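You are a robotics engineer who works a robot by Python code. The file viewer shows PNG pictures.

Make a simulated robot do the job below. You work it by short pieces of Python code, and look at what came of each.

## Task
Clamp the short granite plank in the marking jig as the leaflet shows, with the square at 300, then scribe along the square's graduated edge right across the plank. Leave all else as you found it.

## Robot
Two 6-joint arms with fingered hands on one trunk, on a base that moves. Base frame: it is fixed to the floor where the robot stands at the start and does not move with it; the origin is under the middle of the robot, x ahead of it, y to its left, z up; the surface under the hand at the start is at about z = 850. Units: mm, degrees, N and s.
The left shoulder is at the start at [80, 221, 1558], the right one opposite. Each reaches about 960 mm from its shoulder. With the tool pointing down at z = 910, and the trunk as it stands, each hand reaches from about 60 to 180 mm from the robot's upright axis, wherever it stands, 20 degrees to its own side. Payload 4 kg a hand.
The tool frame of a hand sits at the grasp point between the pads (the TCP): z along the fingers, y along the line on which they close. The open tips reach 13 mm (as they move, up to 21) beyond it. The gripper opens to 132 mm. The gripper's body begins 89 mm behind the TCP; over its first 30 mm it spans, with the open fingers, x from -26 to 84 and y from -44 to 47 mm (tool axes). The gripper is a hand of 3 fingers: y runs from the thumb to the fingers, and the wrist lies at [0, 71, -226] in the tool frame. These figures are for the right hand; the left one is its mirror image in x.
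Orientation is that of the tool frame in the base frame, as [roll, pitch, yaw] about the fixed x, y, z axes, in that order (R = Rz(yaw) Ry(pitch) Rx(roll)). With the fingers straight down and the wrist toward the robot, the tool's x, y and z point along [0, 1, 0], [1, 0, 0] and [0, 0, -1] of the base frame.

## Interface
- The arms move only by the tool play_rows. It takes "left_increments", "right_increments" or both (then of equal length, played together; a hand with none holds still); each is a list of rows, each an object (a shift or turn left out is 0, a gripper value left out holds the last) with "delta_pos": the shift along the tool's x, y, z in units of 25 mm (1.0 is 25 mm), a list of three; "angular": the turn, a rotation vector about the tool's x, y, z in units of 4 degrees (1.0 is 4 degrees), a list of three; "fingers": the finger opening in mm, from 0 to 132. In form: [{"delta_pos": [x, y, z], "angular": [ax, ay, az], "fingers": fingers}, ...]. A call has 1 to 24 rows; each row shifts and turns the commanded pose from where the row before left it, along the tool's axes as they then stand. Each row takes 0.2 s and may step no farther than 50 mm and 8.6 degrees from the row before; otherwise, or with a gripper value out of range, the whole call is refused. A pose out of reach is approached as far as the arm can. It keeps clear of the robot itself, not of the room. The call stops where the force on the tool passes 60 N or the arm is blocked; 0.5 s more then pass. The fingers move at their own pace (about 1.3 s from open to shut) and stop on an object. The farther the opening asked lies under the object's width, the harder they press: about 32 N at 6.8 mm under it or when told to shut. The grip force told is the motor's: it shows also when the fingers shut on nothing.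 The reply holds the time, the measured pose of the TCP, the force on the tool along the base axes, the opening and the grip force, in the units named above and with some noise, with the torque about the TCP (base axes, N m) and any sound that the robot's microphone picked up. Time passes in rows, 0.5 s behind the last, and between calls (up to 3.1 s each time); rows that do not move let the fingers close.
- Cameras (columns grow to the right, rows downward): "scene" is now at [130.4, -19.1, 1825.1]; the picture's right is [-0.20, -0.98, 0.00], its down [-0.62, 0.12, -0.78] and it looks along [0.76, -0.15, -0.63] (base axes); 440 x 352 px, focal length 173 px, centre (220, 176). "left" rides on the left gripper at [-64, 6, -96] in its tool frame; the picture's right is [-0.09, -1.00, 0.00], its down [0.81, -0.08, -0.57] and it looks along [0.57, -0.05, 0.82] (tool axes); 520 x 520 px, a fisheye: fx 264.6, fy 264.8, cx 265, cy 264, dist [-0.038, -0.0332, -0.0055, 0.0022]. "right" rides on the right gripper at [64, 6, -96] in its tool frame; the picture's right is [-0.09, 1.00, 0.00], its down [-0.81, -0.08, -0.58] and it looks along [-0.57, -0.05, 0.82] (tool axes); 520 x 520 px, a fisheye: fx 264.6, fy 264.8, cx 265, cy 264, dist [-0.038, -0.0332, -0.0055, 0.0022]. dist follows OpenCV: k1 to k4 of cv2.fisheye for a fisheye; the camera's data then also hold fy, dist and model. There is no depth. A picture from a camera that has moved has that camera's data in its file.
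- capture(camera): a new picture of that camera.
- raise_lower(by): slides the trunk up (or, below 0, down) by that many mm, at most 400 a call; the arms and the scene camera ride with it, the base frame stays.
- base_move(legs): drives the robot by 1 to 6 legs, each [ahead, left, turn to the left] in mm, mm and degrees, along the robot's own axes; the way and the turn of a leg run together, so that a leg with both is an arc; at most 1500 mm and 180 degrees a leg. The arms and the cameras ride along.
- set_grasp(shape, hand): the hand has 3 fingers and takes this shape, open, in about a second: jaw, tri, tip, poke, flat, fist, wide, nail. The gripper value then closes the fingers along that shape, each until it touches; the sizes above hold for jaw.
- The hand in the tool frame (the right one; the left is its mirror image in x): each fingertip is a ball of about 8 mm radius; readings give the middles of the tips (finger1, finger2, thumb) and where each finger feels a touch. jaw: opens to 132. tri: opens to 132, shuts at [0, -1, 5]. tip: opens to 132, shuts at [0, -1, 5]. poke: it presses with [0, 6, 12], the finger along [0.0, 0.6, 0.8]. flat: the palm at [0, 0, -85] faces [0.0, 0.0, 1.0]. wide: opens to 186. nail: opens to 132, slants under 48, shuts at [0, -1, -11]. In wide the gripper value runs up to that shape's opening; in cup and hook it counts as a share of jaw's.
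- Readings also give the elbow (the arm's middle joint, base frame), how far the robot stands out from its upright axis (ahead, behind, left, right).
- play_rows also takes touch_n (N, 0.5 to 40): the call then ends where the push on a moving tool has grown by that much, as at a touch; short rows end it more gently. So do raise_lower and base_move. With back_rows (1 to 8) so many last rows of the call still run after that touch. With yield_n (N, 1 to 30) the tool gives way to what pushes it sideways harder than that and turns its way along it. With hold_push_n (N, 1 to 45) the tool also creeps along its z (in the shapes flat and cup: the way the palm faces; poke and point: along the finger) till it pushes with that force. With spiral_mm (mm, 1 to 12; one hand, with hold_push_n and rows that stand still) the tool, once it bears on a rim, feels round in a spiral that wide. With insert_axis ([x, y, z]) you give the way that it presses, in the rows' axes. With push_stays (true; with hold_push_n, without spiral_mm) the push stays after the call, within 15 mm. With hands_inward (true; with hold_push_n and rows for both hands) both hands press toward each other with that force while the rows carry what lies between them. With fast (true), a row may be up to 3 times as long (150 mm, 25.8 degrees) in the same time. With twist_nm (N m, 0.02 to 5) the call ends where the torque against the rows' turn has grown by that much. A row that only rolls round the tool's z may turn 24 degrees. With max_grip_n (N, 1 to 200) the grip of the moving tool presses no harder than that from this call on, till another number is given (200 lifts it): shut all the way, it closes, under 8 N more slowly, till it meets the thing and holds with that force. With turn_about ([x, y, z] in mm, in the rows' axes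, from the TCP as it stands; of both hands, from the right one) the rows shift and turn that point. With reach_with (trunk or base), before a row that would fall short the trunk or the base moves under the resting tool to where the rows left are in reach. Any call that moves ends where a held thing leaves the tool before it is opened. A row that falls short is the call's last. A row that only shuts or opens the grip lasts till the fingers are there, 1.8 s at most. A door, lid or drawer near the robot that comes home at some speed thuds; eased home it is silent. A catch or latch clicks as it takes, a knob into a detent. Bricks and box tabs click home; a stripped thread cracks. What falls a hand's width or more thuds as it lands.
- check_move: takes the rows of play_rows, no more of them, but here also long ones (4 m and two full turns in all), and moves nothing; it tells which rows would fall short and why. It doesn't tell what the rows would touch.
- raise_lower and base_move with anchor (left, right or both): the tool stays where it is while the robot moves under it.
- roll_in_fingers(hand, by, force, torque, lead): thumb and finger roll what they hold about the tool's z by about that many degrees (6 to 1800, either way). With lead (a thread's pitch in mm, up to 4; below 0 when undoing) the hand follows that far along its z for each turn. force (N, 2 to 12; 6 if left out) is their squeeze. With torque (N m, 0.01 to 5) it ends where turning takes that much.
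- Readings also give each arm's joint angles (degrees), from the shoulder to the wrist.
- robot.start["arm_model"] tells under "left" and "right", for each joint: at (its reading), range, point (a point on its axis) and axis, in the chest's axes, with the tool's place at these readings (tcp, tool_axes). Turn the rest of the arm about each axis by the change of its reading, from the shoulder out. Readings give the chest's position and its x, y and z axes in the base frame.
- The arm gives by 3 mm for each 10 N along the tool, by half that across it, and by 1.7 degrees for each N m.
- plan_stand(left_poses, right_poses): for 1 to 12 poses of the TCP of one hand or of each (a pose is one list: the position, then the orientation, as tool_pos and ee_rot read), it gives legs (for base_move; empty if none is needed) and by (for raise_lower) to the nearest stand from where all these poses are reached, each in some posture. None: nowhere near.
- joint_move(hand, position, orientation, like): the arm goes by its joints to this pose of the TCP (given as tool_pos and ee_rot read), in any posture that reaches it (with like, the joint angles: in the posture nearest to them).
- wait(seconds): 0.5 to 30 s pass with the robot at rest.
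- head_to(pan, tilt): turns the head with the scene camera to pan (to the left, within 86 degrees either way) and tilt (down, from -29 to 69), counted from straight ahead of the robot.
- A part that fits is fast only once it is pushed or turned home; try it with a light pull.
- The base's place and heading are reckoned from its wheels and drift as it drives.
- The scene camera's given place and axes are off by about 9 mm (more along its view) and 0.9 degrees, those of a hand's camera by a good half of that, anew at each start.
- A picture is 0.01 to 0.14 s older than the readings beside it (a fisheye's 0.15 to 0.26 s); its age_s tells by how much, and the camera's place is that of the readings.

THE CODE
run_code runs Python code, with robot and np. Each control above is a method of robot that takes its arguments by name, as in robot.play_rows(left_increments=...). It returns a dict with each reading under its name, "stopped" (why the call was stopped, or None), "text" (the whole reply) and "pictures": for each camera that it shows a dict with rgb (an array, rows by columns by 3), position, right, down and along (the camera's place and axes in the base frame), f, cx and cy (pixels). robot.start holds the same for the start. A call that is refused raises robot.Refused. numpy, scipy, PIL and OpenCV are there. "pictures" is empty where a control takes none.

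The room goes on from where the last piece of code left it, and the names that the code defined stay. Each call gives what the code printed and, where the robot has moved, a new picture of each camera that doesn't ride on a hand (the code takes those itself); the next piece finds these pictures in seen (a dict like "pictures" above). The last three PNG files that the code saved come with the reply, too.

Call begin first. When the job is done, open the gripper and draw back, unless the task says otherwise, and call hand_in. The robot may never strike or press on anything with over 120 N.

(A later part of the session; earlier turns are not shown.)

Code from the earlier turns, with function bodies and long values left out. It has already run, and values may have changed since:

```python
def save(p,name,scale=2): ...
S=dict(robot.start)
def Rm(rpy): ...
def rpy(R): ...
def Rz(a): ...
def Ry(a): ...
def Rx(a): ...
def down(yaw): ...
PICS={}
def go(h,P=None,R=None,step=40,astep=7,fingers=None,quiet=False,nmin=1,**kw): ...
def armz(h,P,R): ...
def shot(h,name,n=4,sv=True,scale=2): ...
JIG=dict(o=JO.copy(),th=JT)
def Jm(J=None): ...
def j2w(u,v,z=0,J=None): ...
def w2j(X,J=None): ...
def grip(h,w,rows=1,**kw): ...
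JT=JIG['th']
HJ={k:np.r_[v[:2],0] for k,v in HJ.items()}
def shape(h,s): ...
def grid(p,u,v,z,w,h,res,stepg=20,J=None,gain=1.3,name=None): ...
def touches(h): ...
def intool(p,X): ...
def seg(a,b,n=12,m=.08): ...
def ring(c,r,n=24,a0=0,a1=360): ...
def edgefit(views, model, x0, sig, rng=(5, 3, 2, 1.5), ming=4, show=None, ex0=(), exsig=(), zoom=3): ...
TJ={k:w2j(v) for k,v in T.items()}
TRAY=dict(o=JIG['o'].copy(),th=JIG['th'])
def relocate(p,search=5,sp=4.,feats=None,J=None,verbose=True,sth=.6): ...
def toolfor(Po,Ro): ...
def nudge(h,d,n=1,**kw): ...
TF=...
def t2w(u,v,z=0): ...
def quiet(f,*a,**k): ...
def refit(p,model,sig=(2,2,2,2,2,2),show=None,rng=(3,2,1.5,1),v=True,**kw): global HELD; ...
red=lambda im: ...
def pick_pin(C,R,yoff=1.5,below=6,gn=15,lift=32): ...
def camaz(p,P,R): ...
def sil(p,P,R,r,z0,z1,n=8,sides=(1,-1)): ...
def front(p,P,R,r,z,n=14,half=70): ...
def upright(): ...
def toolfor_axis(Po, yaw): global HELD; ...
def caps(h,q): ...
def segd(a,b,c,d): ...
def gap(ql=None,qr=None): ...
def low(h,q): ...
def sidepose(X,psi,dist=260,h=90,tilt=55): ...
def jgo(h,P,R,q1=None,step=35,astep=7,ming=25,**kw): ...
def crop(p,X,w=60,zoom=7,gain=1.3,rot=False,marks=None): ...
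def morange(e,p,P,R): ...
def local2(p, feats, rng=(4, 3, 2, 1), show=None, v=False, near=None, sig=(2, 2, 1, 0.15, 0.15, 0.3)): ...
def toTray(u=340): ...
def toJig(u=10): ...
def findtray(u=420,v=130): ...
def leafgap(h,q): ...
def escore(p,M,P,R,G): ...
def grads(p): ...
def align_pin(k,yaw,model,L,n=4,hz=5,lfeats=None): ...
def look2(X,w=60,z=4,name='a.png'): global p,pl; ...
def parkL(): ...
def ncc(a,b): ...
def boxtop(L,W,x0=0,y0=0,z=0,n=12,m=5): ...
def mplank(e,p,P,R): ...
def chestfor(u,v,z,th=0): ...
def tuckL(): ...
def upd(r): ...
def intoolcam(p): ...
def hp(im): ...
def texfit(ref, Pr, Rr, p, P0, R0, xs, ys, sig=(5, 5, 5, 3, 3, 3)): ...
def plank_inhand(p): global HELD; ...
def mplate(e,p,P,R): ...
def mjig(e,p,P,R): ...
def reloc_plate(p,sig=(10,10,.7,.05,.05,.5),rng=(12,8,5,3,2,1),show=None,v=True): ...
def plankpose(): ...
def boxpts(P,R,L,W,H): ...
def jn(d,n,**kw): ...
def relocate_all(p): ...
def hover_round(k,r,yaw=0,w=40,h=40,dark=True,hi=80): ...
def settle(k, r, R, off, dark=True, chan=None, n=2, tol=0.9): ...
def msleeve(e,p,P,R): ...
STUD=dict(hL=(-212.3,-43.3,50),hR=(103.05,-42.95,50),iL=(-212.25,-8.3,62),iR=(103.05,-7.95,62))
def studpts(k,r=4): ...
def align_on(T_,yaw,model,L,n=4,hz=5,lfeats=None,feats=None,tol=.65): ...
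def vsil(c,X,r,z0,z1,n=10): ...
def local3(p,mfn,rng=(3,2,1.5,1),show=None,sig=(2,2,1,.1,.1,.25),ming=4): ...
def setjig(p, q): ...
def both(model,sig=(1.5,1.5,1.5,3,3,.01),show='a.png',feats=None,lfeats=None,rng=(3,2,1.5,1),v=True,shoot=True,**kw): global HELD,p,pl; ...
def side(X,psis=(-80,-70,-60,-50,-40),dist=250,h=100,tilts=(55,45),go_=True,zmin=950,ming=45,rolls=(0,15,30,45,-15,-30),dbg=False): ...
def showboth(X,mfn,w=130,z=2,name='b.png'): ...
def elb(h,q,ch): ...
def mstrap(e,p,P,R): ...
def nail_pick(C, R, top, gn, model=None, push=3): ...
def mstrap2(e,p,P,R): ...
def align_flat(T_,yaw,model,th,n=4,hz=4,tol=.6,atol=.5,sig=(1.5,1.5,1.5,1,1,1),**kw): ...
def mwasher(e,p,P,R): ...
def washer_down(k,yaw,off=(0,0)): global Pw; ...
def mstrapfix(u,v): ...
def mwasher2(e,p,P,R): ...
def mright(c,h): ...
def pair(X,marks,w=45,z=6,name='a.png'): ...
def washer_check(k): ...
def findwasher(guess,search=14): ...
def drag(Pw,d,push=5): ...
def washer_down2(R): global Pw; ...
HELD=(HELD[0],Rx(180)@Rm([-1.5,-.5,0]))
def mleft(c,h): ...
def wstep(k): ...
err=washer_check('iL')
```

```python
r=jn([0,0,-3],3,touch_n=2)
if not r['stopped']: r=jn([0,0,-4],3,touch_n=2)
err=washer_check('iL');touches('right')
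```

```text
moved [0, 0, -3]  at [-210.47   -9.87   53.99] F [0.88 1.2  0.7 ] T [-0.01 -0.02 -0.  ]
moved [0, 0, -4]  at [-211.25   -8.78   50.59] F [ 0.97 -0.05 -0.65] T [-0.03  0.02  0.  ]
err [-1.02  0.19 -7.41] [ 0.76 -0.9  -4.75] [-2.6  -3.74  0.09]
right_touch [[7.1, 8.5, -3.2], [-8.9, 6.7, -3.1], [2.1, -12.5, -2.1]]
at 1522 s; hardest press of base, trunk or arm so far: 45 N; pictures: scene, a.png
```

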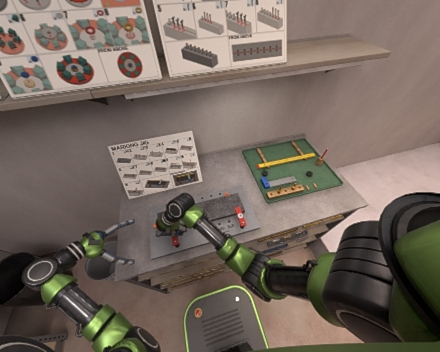

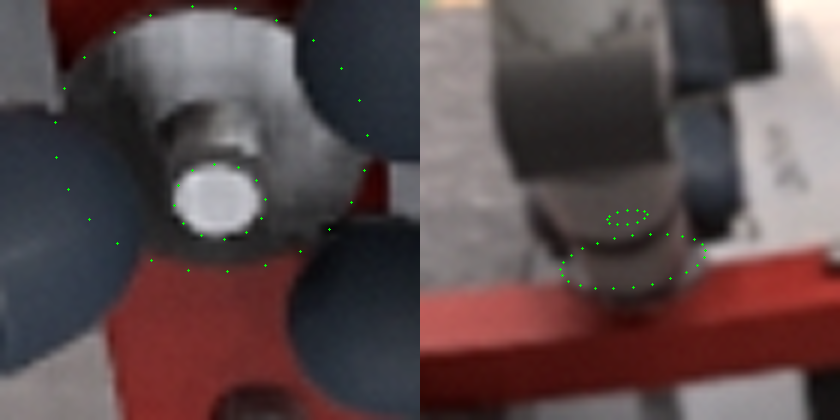

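```python
grip('right',32,quiet=True)
nudge('right',[0,0,45],9,touch_n=5)
look2(j2w(-212,-8,52),w=70,z=4)
```

```text
right t 1525.8 pos [534.5, 354.4, 967.5] rot [-178.9, 0.3, -8.5] F [0.7, 0.9, 0.4] T [-0.01, -0.04, 0.0] w 32.0 gf 0.0 q [-36, 11, 0, 104, 32, -89, 133] 
right t 1527.8 pos [534.2, 354.7, 967.6] rot [-178.9, 0.3, -8.5] F [-0.1, -0.8, -0.5] T [0.0, 0.0, -0.01] w 32.0 gf 0.1 q [-36, 11, 0, 104, 32, -89, 133]
at 1528 s; hardest press of base, trunk or arm so far: 45 N; pictures: scene, a.png
```

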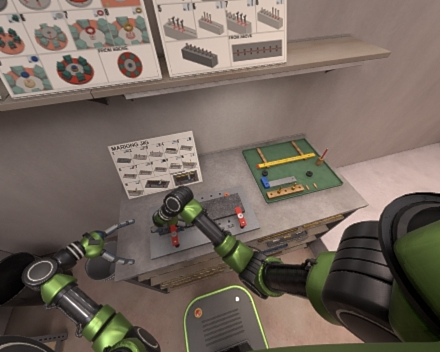

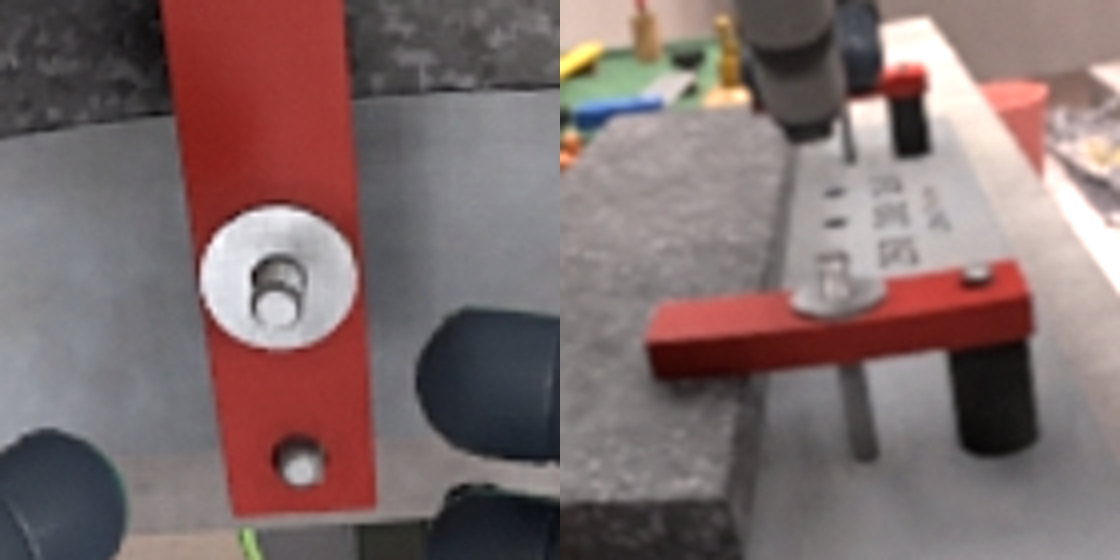

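View /workdir/runs/start0/leaf.png

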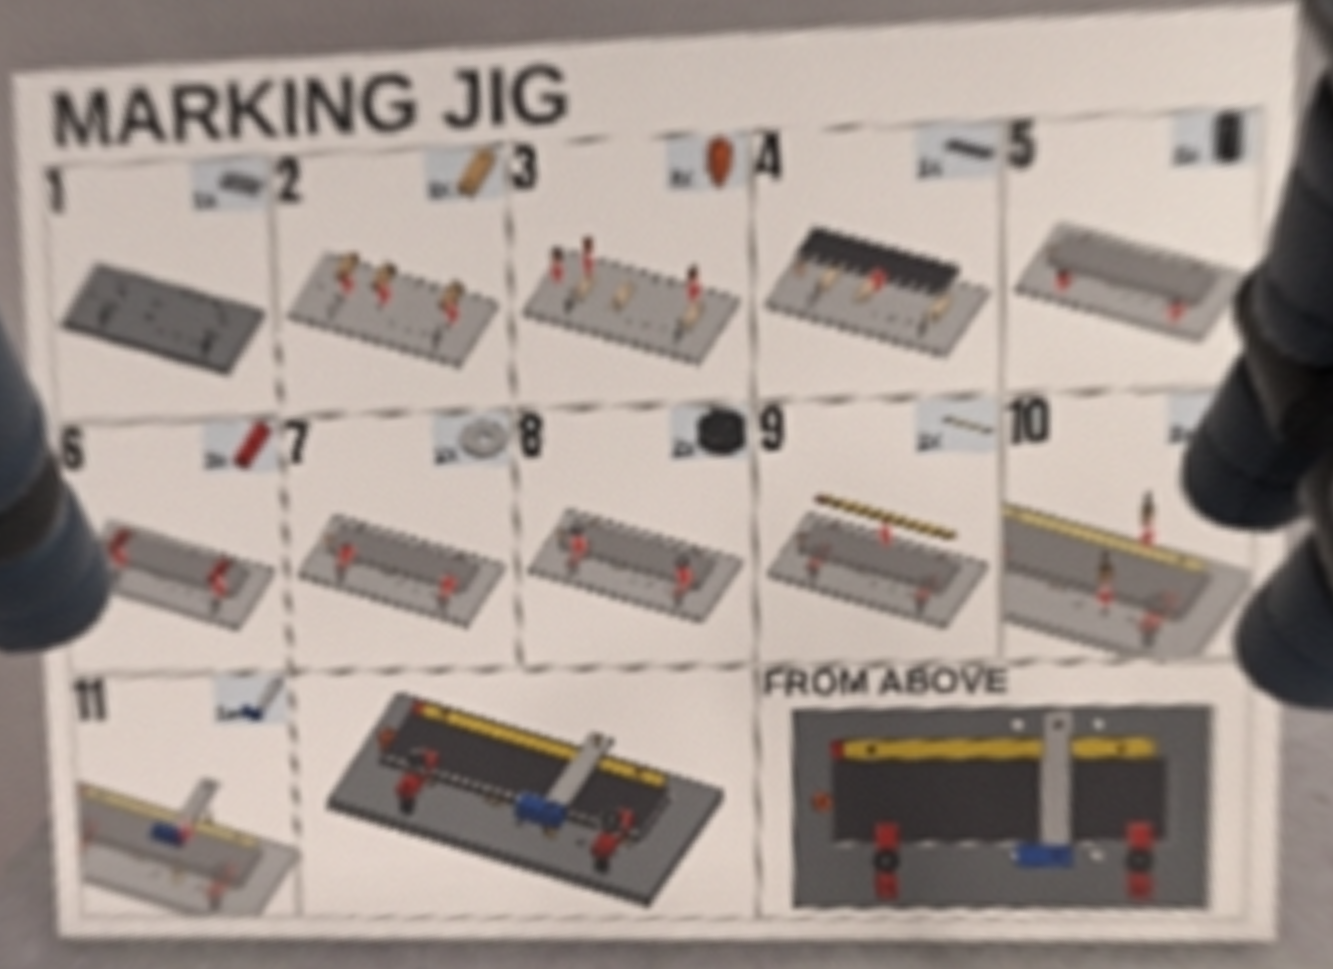

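View /workdir/runs/start0/lfD.png

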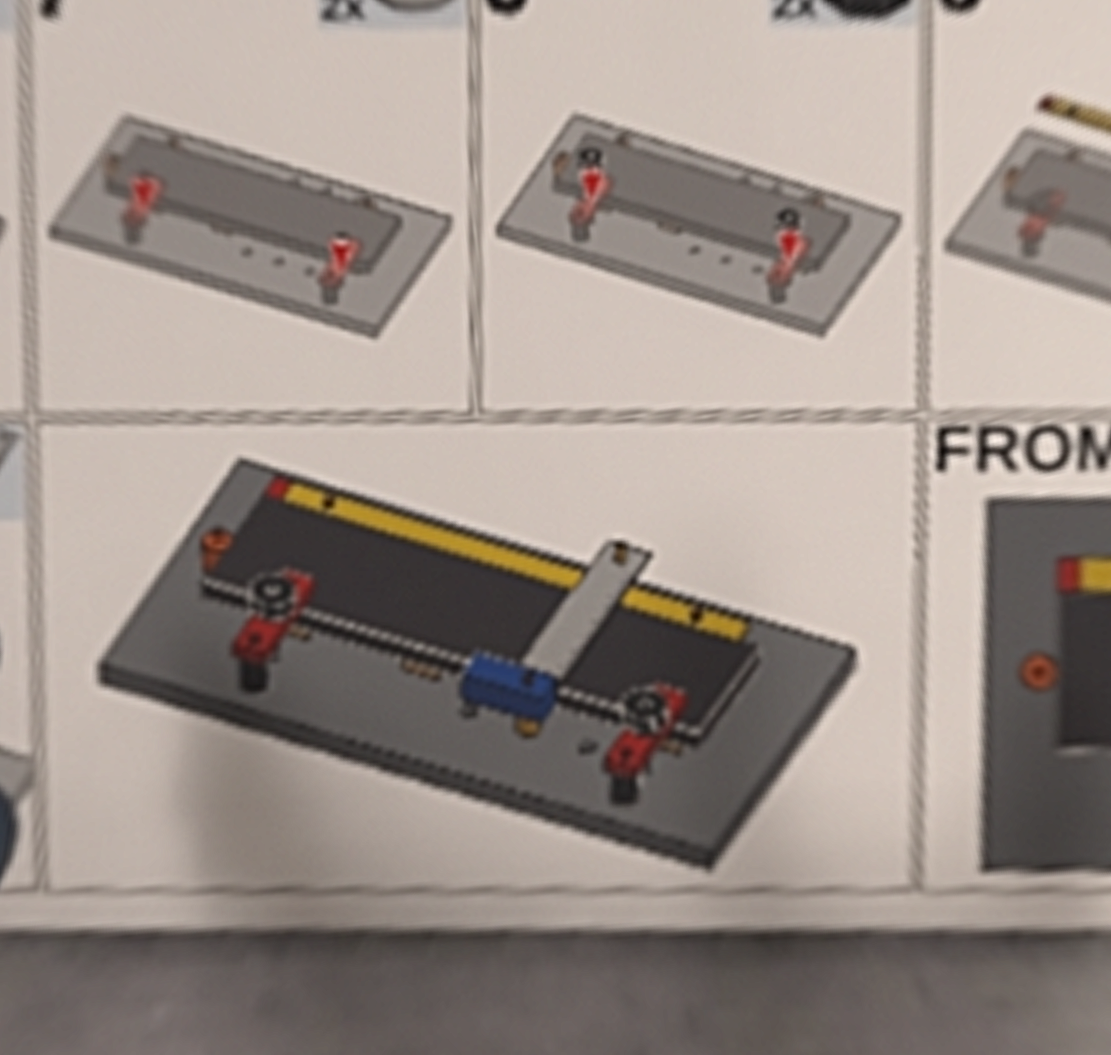

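View /workdir/runs/start0/lfE.png

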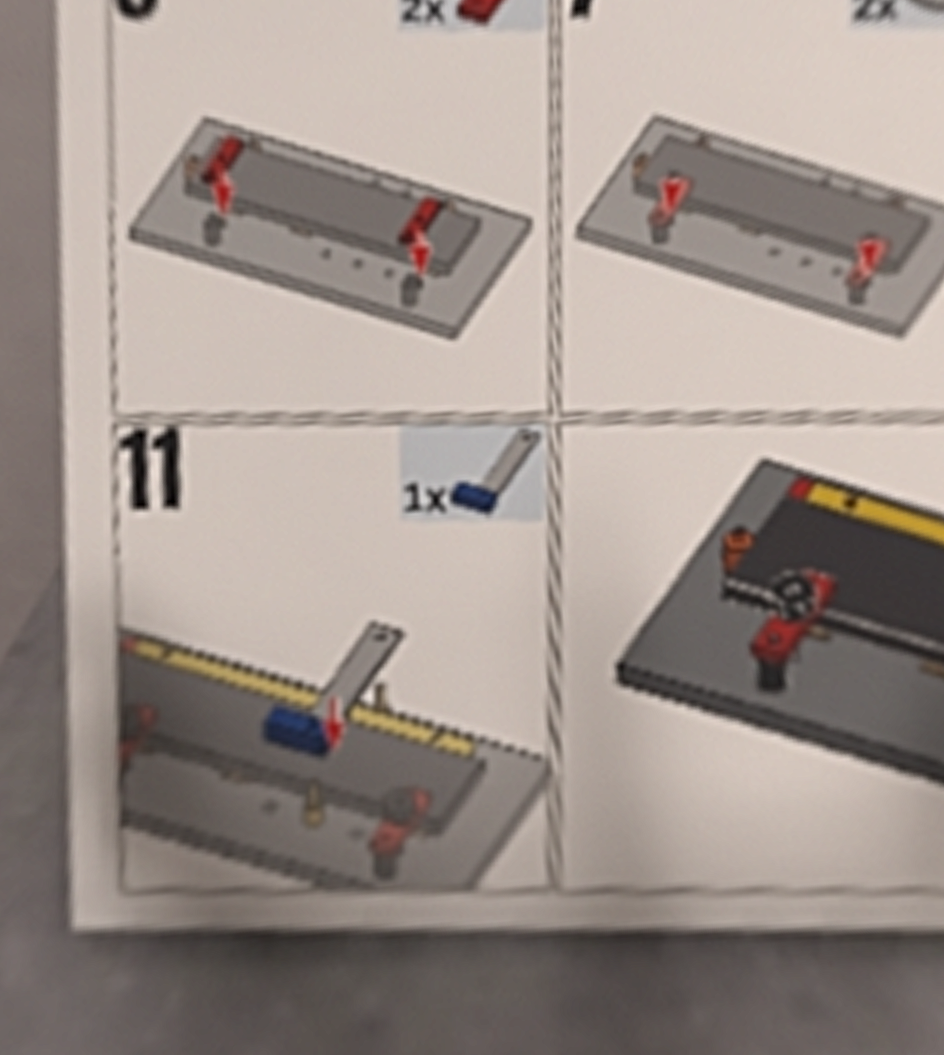

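View /workdir/runs/start0/lfC.png

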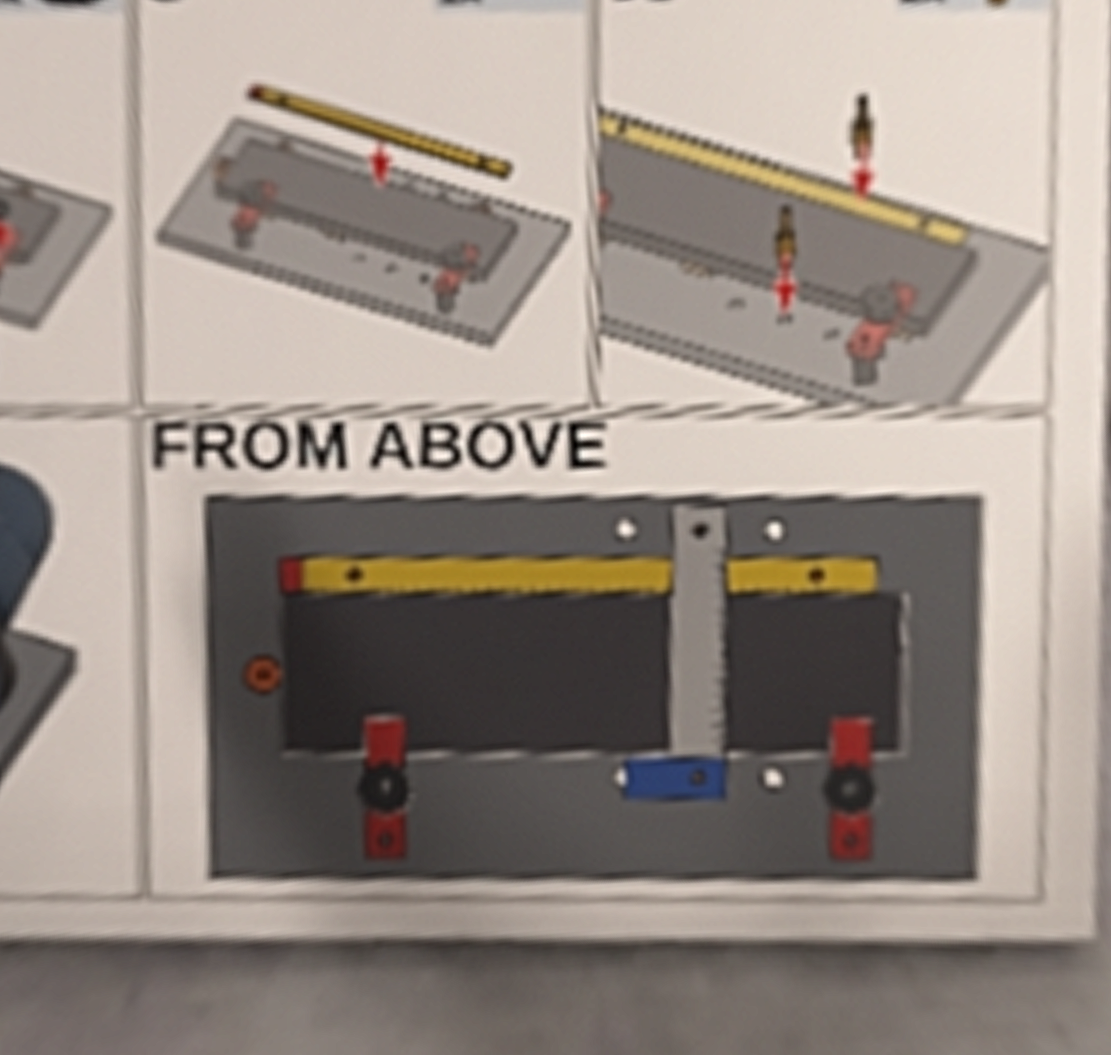

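```python
for k in ['gjaw','gtri','gtip','gnail']: print(k,PICS[k].get('tips'))
parkL()
toTray(220)
shape('right','tip');grip('right',56,max_grip_n=200);print(S['right_fingertips'])
p=findtray(380,190);print(TRAY)
save(p,'t.png')
```

```text
gjaw [[ 12.1  21.9   4.8]
 [-12.2  21.4   4.5]
 [ -0.1 -23.    4.5]]
gtri [[ 11.7  21.5   5.5]
 [-11.4  20.1   5.2]
 [  0.3 -23.4   3.2]]
gtip [[ 12.1  22.7   4.5]
 [-11.7  22.3   4.8]
 [  0.1 -23.2   3.7]]
gnail [[ 12.2  22.5 -11.2]
 [-11.5  22.5 -10.8]
 [ -0.1 -23.4 -11.7]]
park low 954 leaf 253
base [41.4  5.6 -9. ] stop None
right t 1540.4 pos [538.5, -228.8, 1029.6] rot [-179.6, -19.6, -8.6] F [0.6, -0.2, -0.7] T [-0.02, 0.01, 0.0] w 55.8 gf 0.1 q [1, 6, 0, 121, 42, -103, 100] 
[[12.7, 35.7, 4.7], [-11.9, 36.0, 5.4], [-0.1, -37.0, 4.0]]
reloc ['knob1', 'knob2', 'ruleL'] [-0.    0.01 -0.   -0.  ] rms 0.08 {'o': array([512.77, 146.8 , 873.23]), 'th': np.float64(-8.442661262122888)}
{'o': array([512.77, 146.8 , 873.23]), 'th': np.float64(-8.442661262122888)}
at 1543 s; hardest press of base, trunk or arm so far: 45 N; pictures: scene, t.png
```

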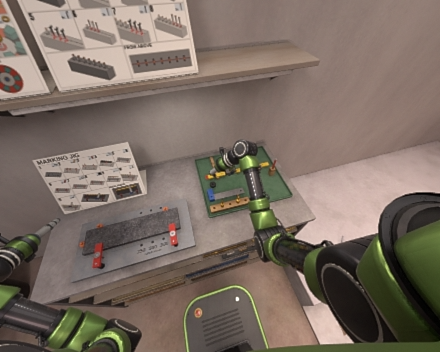

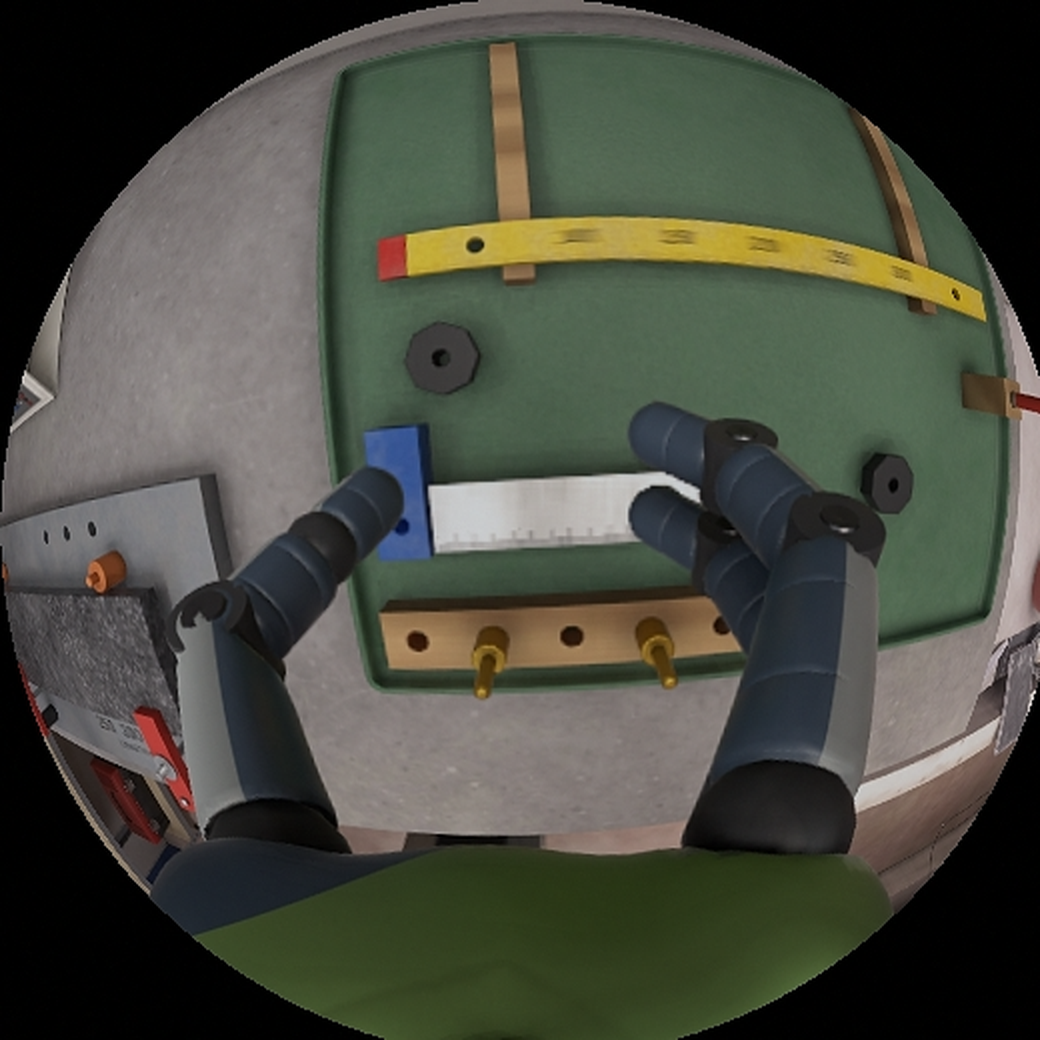

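```python
C=t2w(*TJ['knob1']);R=down(JT);print(armz('right',C+[0,0,45],R))
jgo('right',C+[-15,0,70],R@Ry(6),quiet=True)
p=shot('right','kn0',n=3);relocate(p,4,3,TF,TRAY)
im=grid(p,350,235,4.8,140,130,0.15,10,J=TRAY,gain=2.0,name='a.png')
```

```text
(np.float64(2.67386591149558e-13), array([ 344., -256., 1170.]), array([ 454., -270., 1138.]), array([ 685., -299., 1149.]), array([ 691., -254., 1095.]), array([ -1.87,  38.68,   0.  ,  53.97,  40.05, -91.41,  92.59]))
reloc ['knob1', 'knob2', 'ruleL', 'sqS'] [-0.33  2.   -0.06  0.01] rms 0.25 {'o': array([512.39, 148.77, 873.17]), 'th': np.float64(-8.434191726502684)}
at 1545 s; hardest press of base, trunk or arm so far: 45 N; pictures: scene, kn0.png, a.png
```

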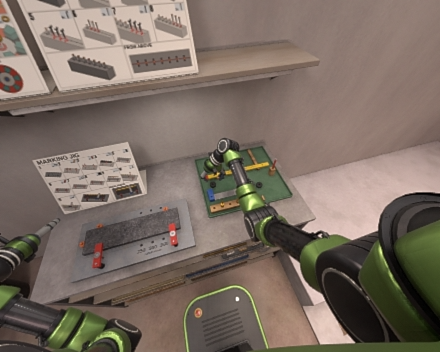

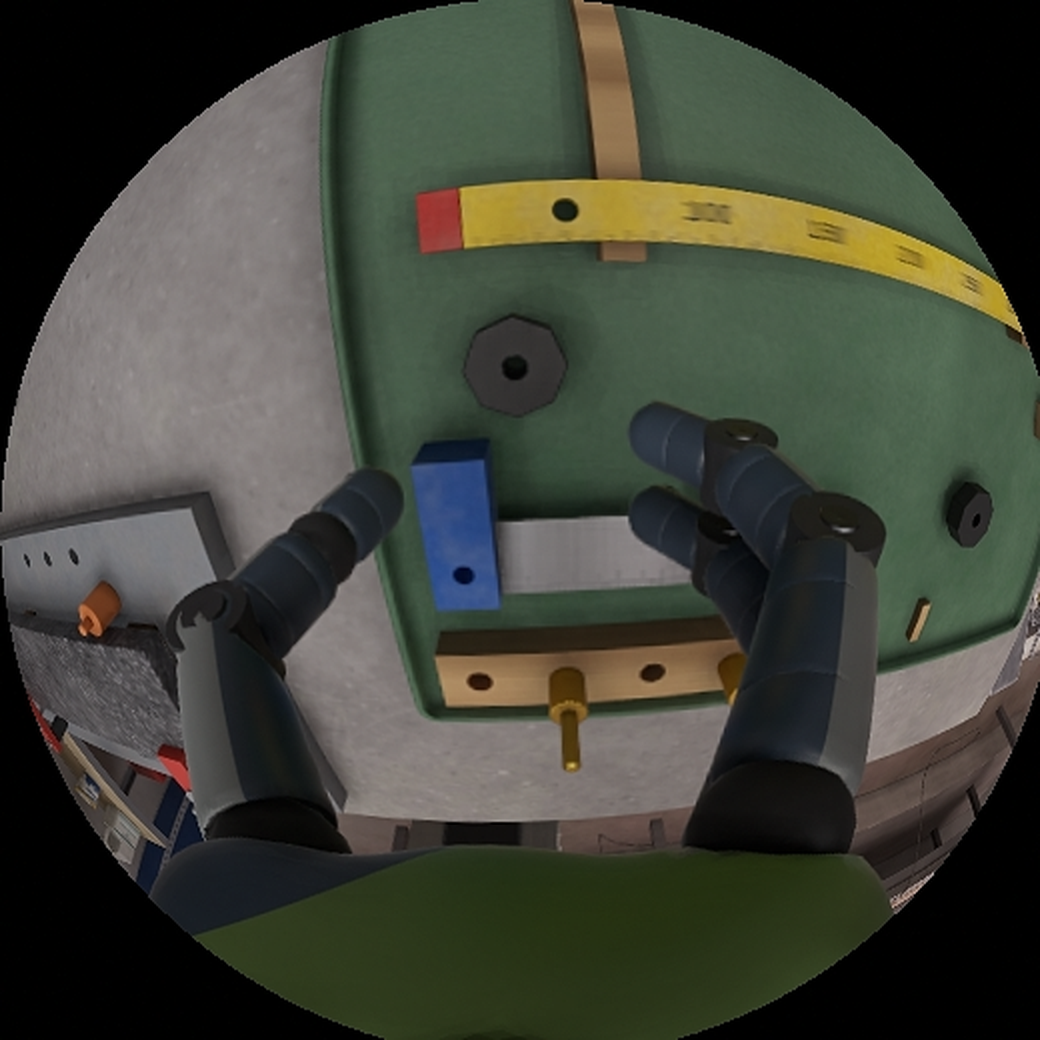

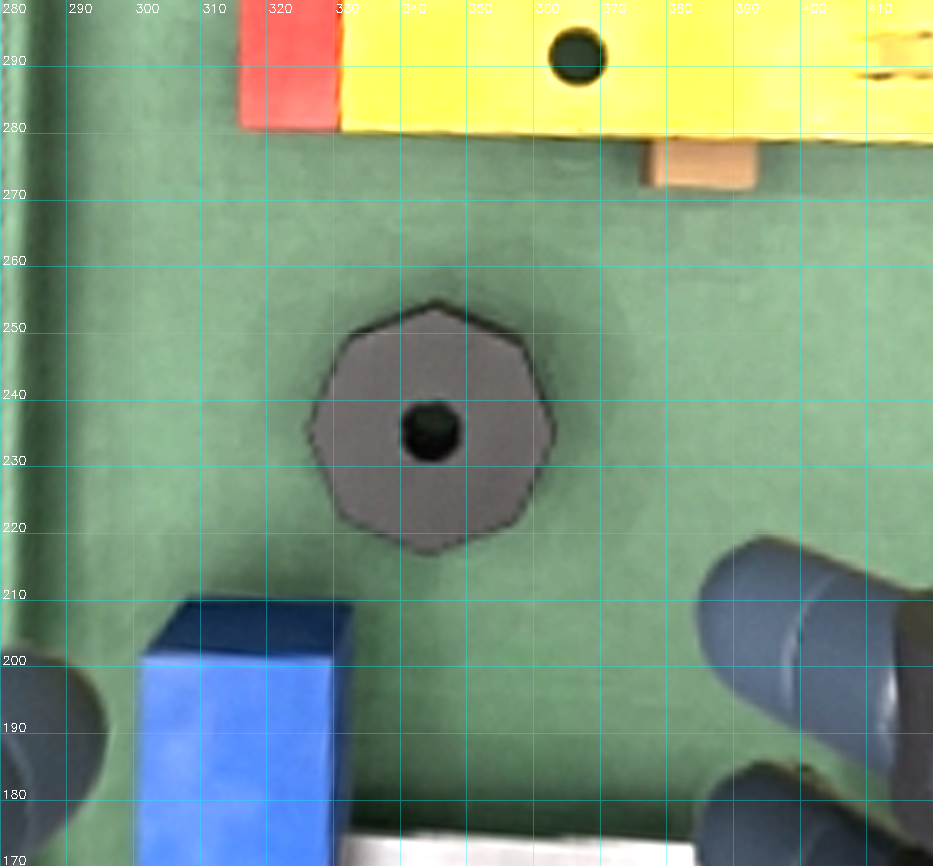

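```python
KD=(18.45,20.)
def octv(r,z): 
    a=np.radians(22.5+45*np.arange(8));return np.c_[r*np.cos(a),r*np.sin(a),np.full(8,z)]
def mknob(e,p,P,R,hide=True):
    r,H=e if len(e) else KD
    az,d=camaz(p,P,R);T_=octv(r,0);B=octv(r,-H);o=[]
    c=R.T@(np.array(p['position'])-P)
    vis=[(c[0]*np.cos(np.radians(45*(i+1)))+c[1]*np.sin(np.radians(45*(i+1))))>r*.924 for i in range(8)]
    for i in range(8):
        j=(i+1)%8
        if p['hand']=='right' or not vis[i]: o.append(seg(T_[i],T_[j],6,.15))
        if vis[i]: o.append(seg(B[i],B[j],6,.15))
        if vis[i]!=vis[j]: o.append(seg(T_[j],B[j],8,.15))
    if p['hand']=='right': o.append(ring((0,0,0),4.3,20))
    return np.vstack(o)
C=t2w(*TJ['knob1'])
Pk,Rk,e=edgefit([p],mknob,(C,Rz(JT-24.5)),[2,2,.3,.01,.01,5],ex0=KD,exsig=(1,1),show='a.png',zoom=6,ming=2.5);print(w2j(Pk,TRAY),rpy(Rk)[2]-JT,e)
yk=rpy(Rk)[2];R=down(yk)
go('right',Pk+[0,0,26],R,step=10,astep=5)
p=shot('right','kn1',n=3);relocate(p,4,3,TF,TRAY)
Pk,Rk,e=edgefit([p],mknob,(t2w(*TJ['knob1']),Rk),[2,2,.3,.01,.01,5],ex0=KD,exsig=(1,3),show='b.png',zoom=6,ming=2.5);print(w2j(Pk,TRAY),rpy(Rk)[2]-JT,e,intool(p,Pk))
```

```text
fit n 98 inl 69 x [-0.4   0.08  0.05  0.   -0.    1.43 19.03 -3.26] sd [0.08 0.05 0.3  0.01 0.01 0.61 0.05 1.19]
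[344.44 234.91   4.8 ] -23.06770730700327 [19.03 -3.26]
right t 1546.9 pos [697.6, -229.5, 901.9] rot [-179.9, 0.1, -30.8] F [0.4, -0.1, 0.1] T [-0.01, -0.01, -0.03] w 55.8 gf 0.1 q [-2, 33, 0, 61, 37, -78, 112] 
reloc ['knob1', 'ruleL', 'sqS', 'sqB'] [ 0.03 -1.48 -0.39  0.1 ] rms 0.15 {'o': array([511.75, 146.96, 872.78]), 'th': np.float64(-8.330934095603896)}
fit n 101 inl 80 x [-0.21  0.1   0.13  0.   -0.   -1.76 19.   14.4 ] sd [0.18 0.04 0.34 0.01 0.01 0.46 0.06 0.28]
[344.5  235.09   4.89] -24.82568823213864 [19.  14.4] [-3.48  0.57 24.14]
at 1548 s; hardest press of base, trunk or arm so far: 45 N; pictures: scene, a.png, kn1.png, b.png
```

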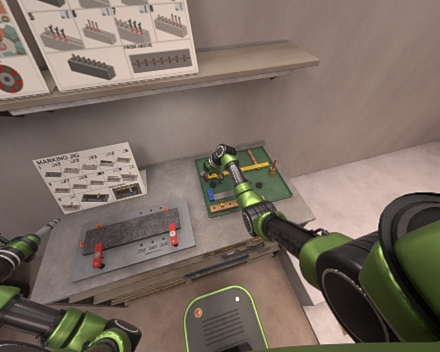

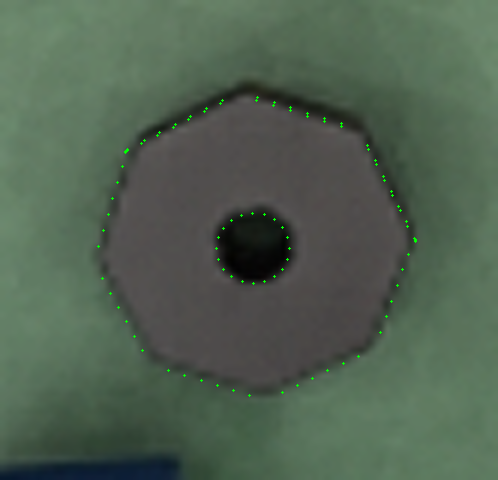

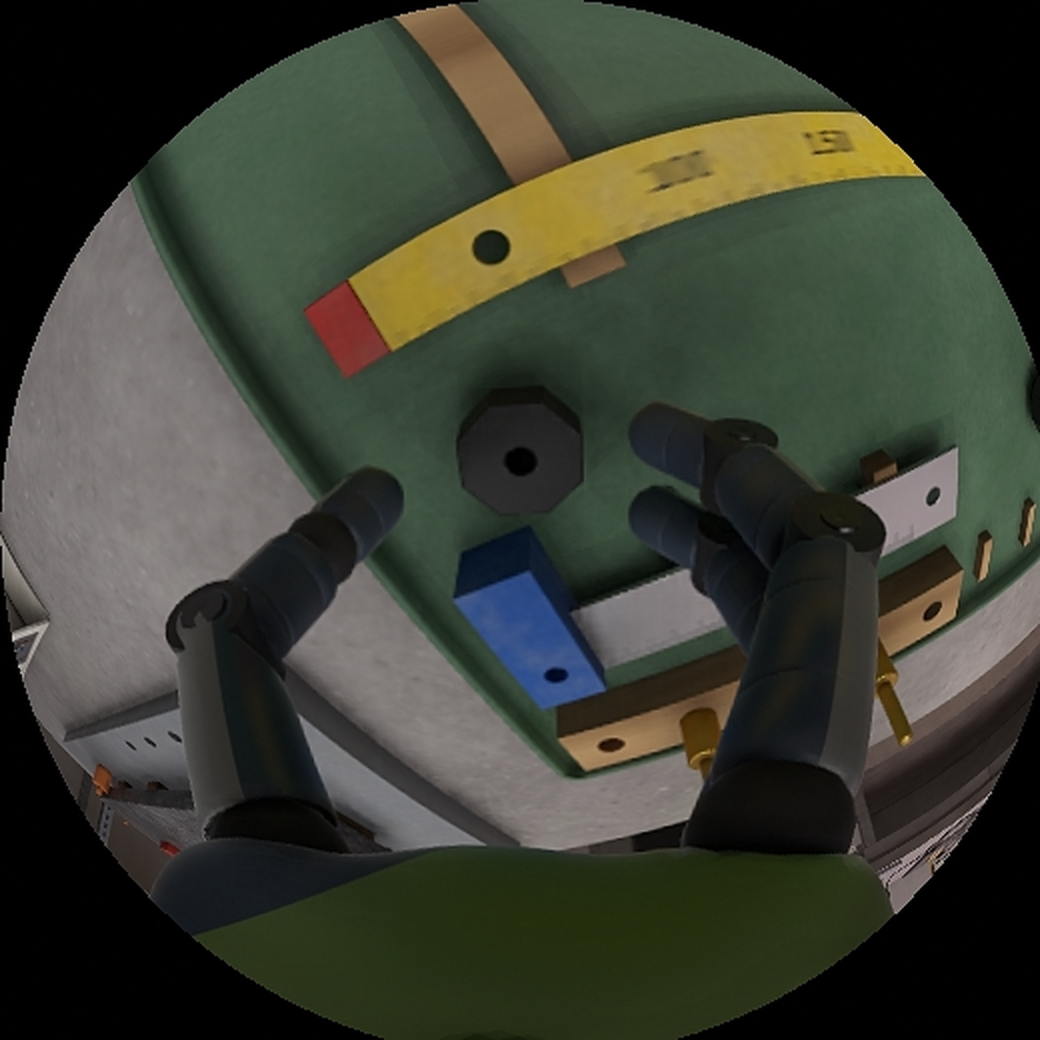

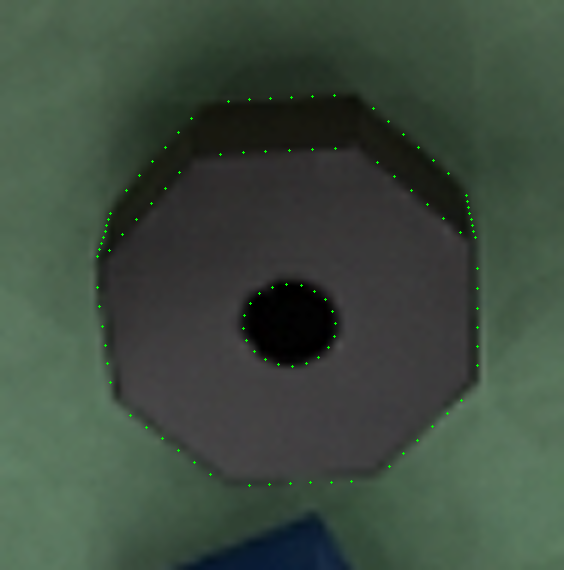

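```python
KD=(18.8,14.2)
def knob_pick(k,Pk,Rk):
    R=down(rpy(Rk)[2]);off=np.array([0,.5,-1.8])
    go('right',Pk-R@off+[0,0,9],R,step=5,touch_n=3,quiet=True);assert not S['stopped']
    for i in range(3):
        p=shot('right','t',n=2,sv=False)
        Pk,Rk,_=quiet(edgefit,[p],mknob,(Pk,Rk),[2,2,.3,.01,.01,2],ming=2.5);e=intool(p,Pk)-off;print(e,rpy(Rk)[2]-rpy(p['tool'][1])[2])
        if np.linalg.norm(e[:2])<1: break
        nudge('right',R@np.array([e[0],e[1],0]),quiet=True)
    nudge('right',[0,0,-e[2]],4,touch_n=3);assert not S['stopped']
    grip('right',0,max_grip_n=12);touches('right')
    nudge('right',[0,0,40],8,touch_n=10)
    global HELD
    HELD=(off,Rx(180));p=shot('right','t',n=3)
    refit(p,mknob,sig=(1.5,1.5,1,1.5,1.5,4),show='a.png',ming=2.5);touches('right');TF.pop(k)
knob_pick('knob1',Pk,Rk)
```

```text
[ 2.04 -0.95  8.4 ] -0.23421456553600706
[0.91 0.92 8.78] 0.11820271174721597
[-0.14 -0.08  8.99] -0.3371297335200154
right t 1555.1 pos [696.6, -226.4, 877.4] rot [180.0, 0.2, -33.1] F [0.1, 0.0, -0.3] T [0.0, -0.01, 0.0] w 55.8 gf 0.1 q [-3, 32, 0, 58, 37, -73, 111] 
right t 1556.8 pos [696.5, -226.5, 877.1] rot [179.9, 0.2, -33.1] F [0.1, -0.2, -0.7] T [0.03, -0.02, 0.0] w 29.8 gf 11.2 q [-3, 32, 0, 58, 37, -73, 111] 
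right_touch [[7.3, 18.7, 5.4], [-8.8, 19.0, 5.1], [0.4, -15.6, 4.1]]
right t 1559.0 pos [696.6, -225.9, 916.8] rot [179.9, 0.2, -33.1] F [-0.5, -0.4, 0.3] T [-0.01, 0.01, -0.05] w 29.9 gf 12.0 q [-3, 32, 0, 65, 36, -79, 116] 
held [-1.09  1.5  -1.9 ] [ 2.95 -1.32 -0.82] fit n 86 inl 56 
right_touch [[7.3, 17.7, 4.9], [-7.2, 18.2, 4.5], [0.0, -16.8, 3.9]]
at 1561 s; hardest press of base, trunk or arm so far: 45 N; pictures: scene, t.png, a.png
```

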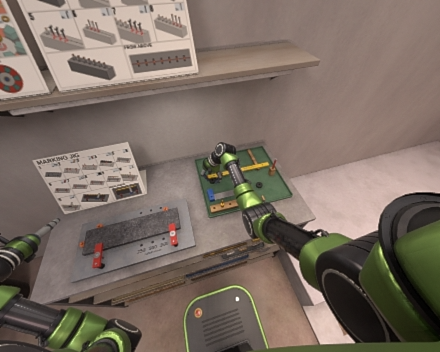

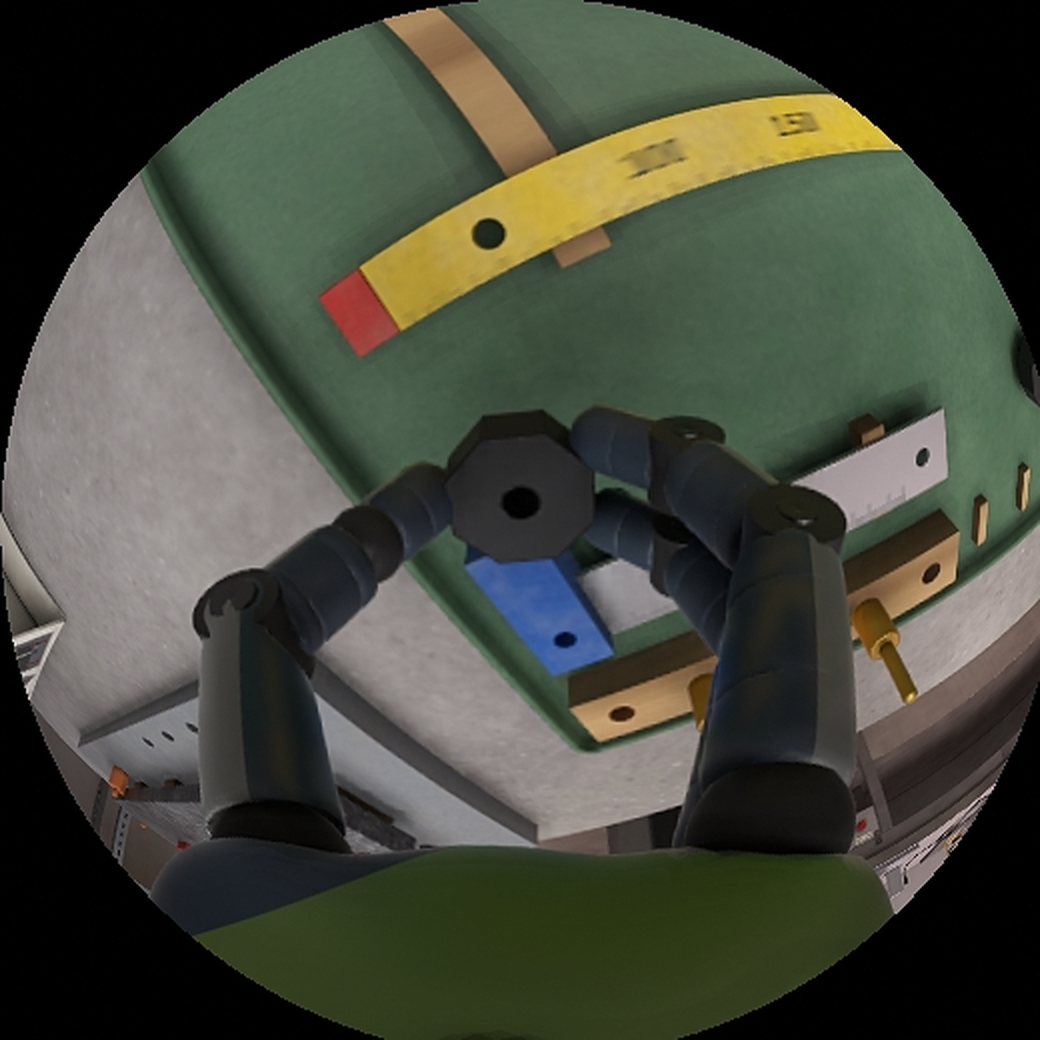

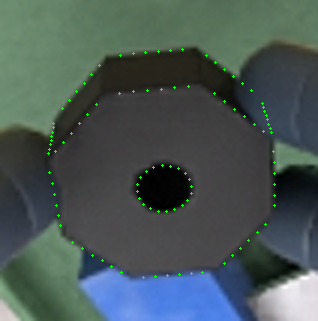

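```python
toJig(-90)
P,R=toolfor(j2w(-200,-8,135),Rz(JIG['th']));R=R@Ry(8)
jgo('right',P,R,step=25,astep=5,quiet=True)
p=shot('right','t',n=2,sv=False);reloc_plate(p);refit(p,mknob,sig=(1.5,1.5,1,1.5,1.5,4),ming=2.5)
go('right',*toolfor(j2w(*STUD['iL'][:2],62+20+10),Rz(JIG['th'])),step=10,astep=3)
MF=mleft
side(j2w(-212,-8,62),psis=(-95,-105,-85,-115),h=80,dist=265,zmin=950)
P,R,e=both(mknob,sig=(1.5,1.5,1,2,2,2));showboth((-212,-8,60),mleft,w=70,z=4)
```

```text
base [ 78.  296.6  -8.8] stop None
fit n 115 inl 109 x [-3.81  2.77  0.15 -0.02 -0.1   0.04] sd [0.16 0.1  0.2  0.05 0.08 0.03]
held [-0.81  0.94 -2.12] [ 1.3  -1.52 -0.1 ] fit n 92 inl 74 
right t 1572.3 pos [540.3, 356.7, 963.4] rot [178.6, 1.6, -8.6] F [-0.2, -0.7, 0.0] T [-0.02, 0.0, -0.02] w 30.2 gf 12.4 q [-38, 16, 0, 98, 31, -89, 134] 
  side -95 55 15 [ 44.  -1.   0. 109.  73. -94. 163.] gap 78 low 973 leaf 258
feat 51 inl 48 / 103 inl 83 fit n 140 inl 90 held [-1.06  0.8  -1.71] [ 1.54 -1.48 -0.95] | in jig [-210.24   -7.92   92.43] axis [0.15 0.08] []
at 1579 s; hardest press of base, trunk or arm so far: 45 N; pictures: scene, a.png, b.png
```

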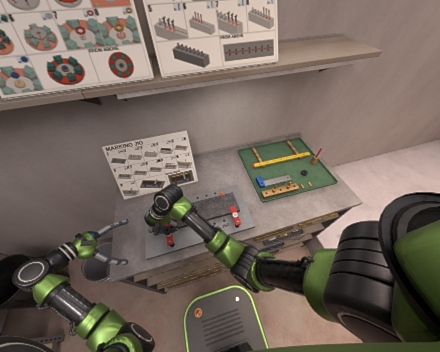

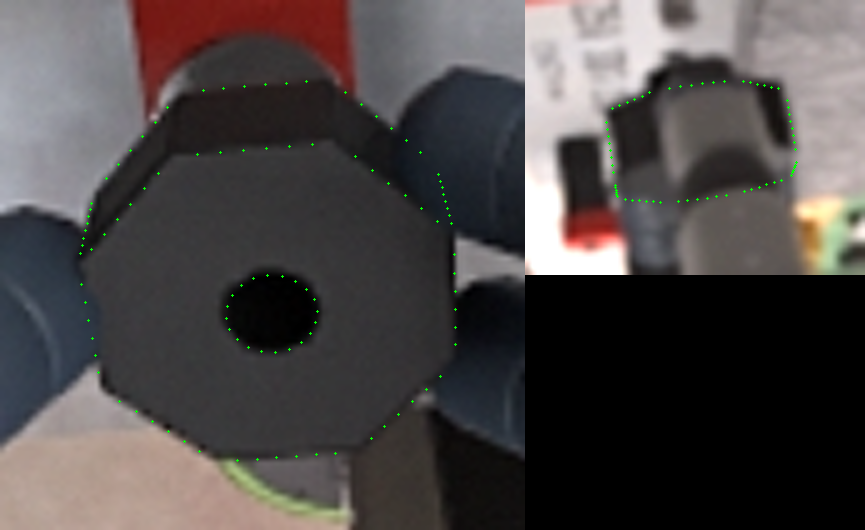

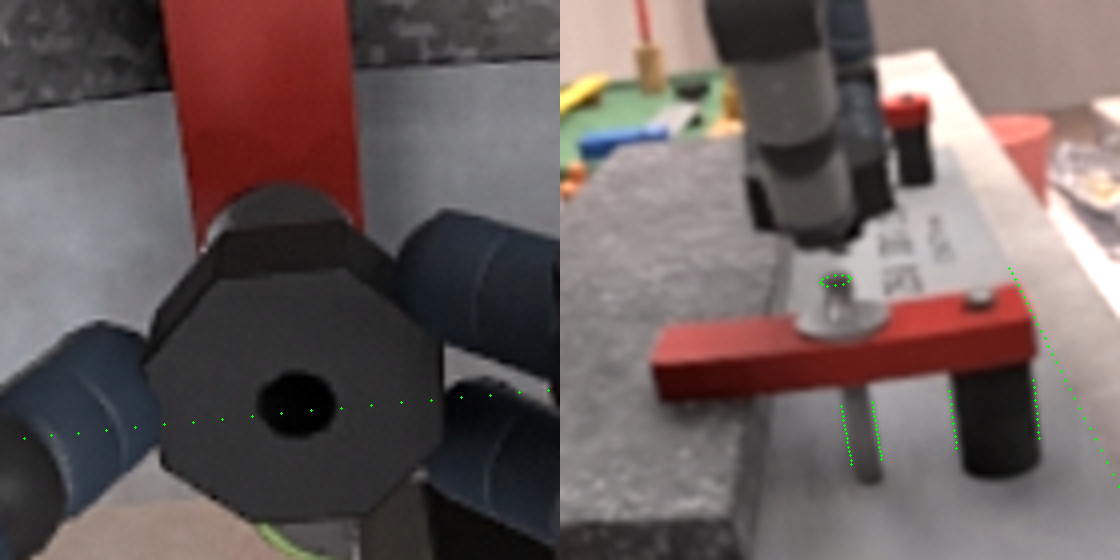

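```python
def knob_align(k,hz=3,n=4,tol=.6):
    T_=np.array(STUD[k],float)
    for i in range(n):
        P,R,e=both(mknob,sig=(1,1,.7,1,1,1),v=False);tip=P-R[:,2]*20-T_;print('tip err',tip,'axis',R[:2,2]*57.3,'held',HELD[0],rpy(Rx(180)@HELD[1]))
        if np.linalg.norm(tip[:2])<tol and abs(tip[2]-hz)<1.5: break
        nudge('right',Jm()@np.array([-tip[0],-tip[1],hz-tip[2]]),2,quiet=True)
    return tip
tip=knob_align('iL')
r=jn([0,0,-tip[2]-8],10,touch_n=3)
P,R,e=both(mknob,sig=(1,1,.7,1,1,1));print(P-R[:,2]*20-STUD['iL']);showboth((-212,-8,60),mleft,w=70,z=4)
```

```text
tip err [ 1.82  0.38 10.38] axis [0.23 0.01] held [-1.08  0.8  -1.65] [ 1.64 -1.57 -0.52]
tip err [ 0.14 -1.14  2.39] axis [0.01 0.26] held [-0.91  0.85 -2.02] [ 1.4  -1.89 -0.31]
tip err [-1.02  1.04  2.28] axis [0.14 0.31] held [-1.13  0.81 -1.58] [ 1.58 -1.07 -0.32]
tip err [ 0.33 -0.79  2.72] axis [0.15 0.74] held [-1.18  0.79 -1.5 ] [ 1.6  -1.46 -1.48]
   > stopped in row 10 (right hand): the force on the tool changed by as much as was asked; the commanded pose now lies on the row's line, as far along as the tool got
moved [0, 0, np.float64(-10.716877574059609)] stop at [-213.45   -8.3    76.35] F [-0.21 -2.82 -0.9 ] T [0.01 0.04 0.01]
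feat 49 inl 47 / 102 inl 85 fit n 135 inl 87 held [-1.05  0.77 -2.16] [ 0.93 -2.28 -1.47] | in jig [-212.31   -9.16   76.94] axis [-0.52  0.88] []
[ 0.12 -1.16 -5.05]
at 1598 s; hardest press of base, trunk or arm so far: 45 N; pictures: scene, a.png, b.png
```

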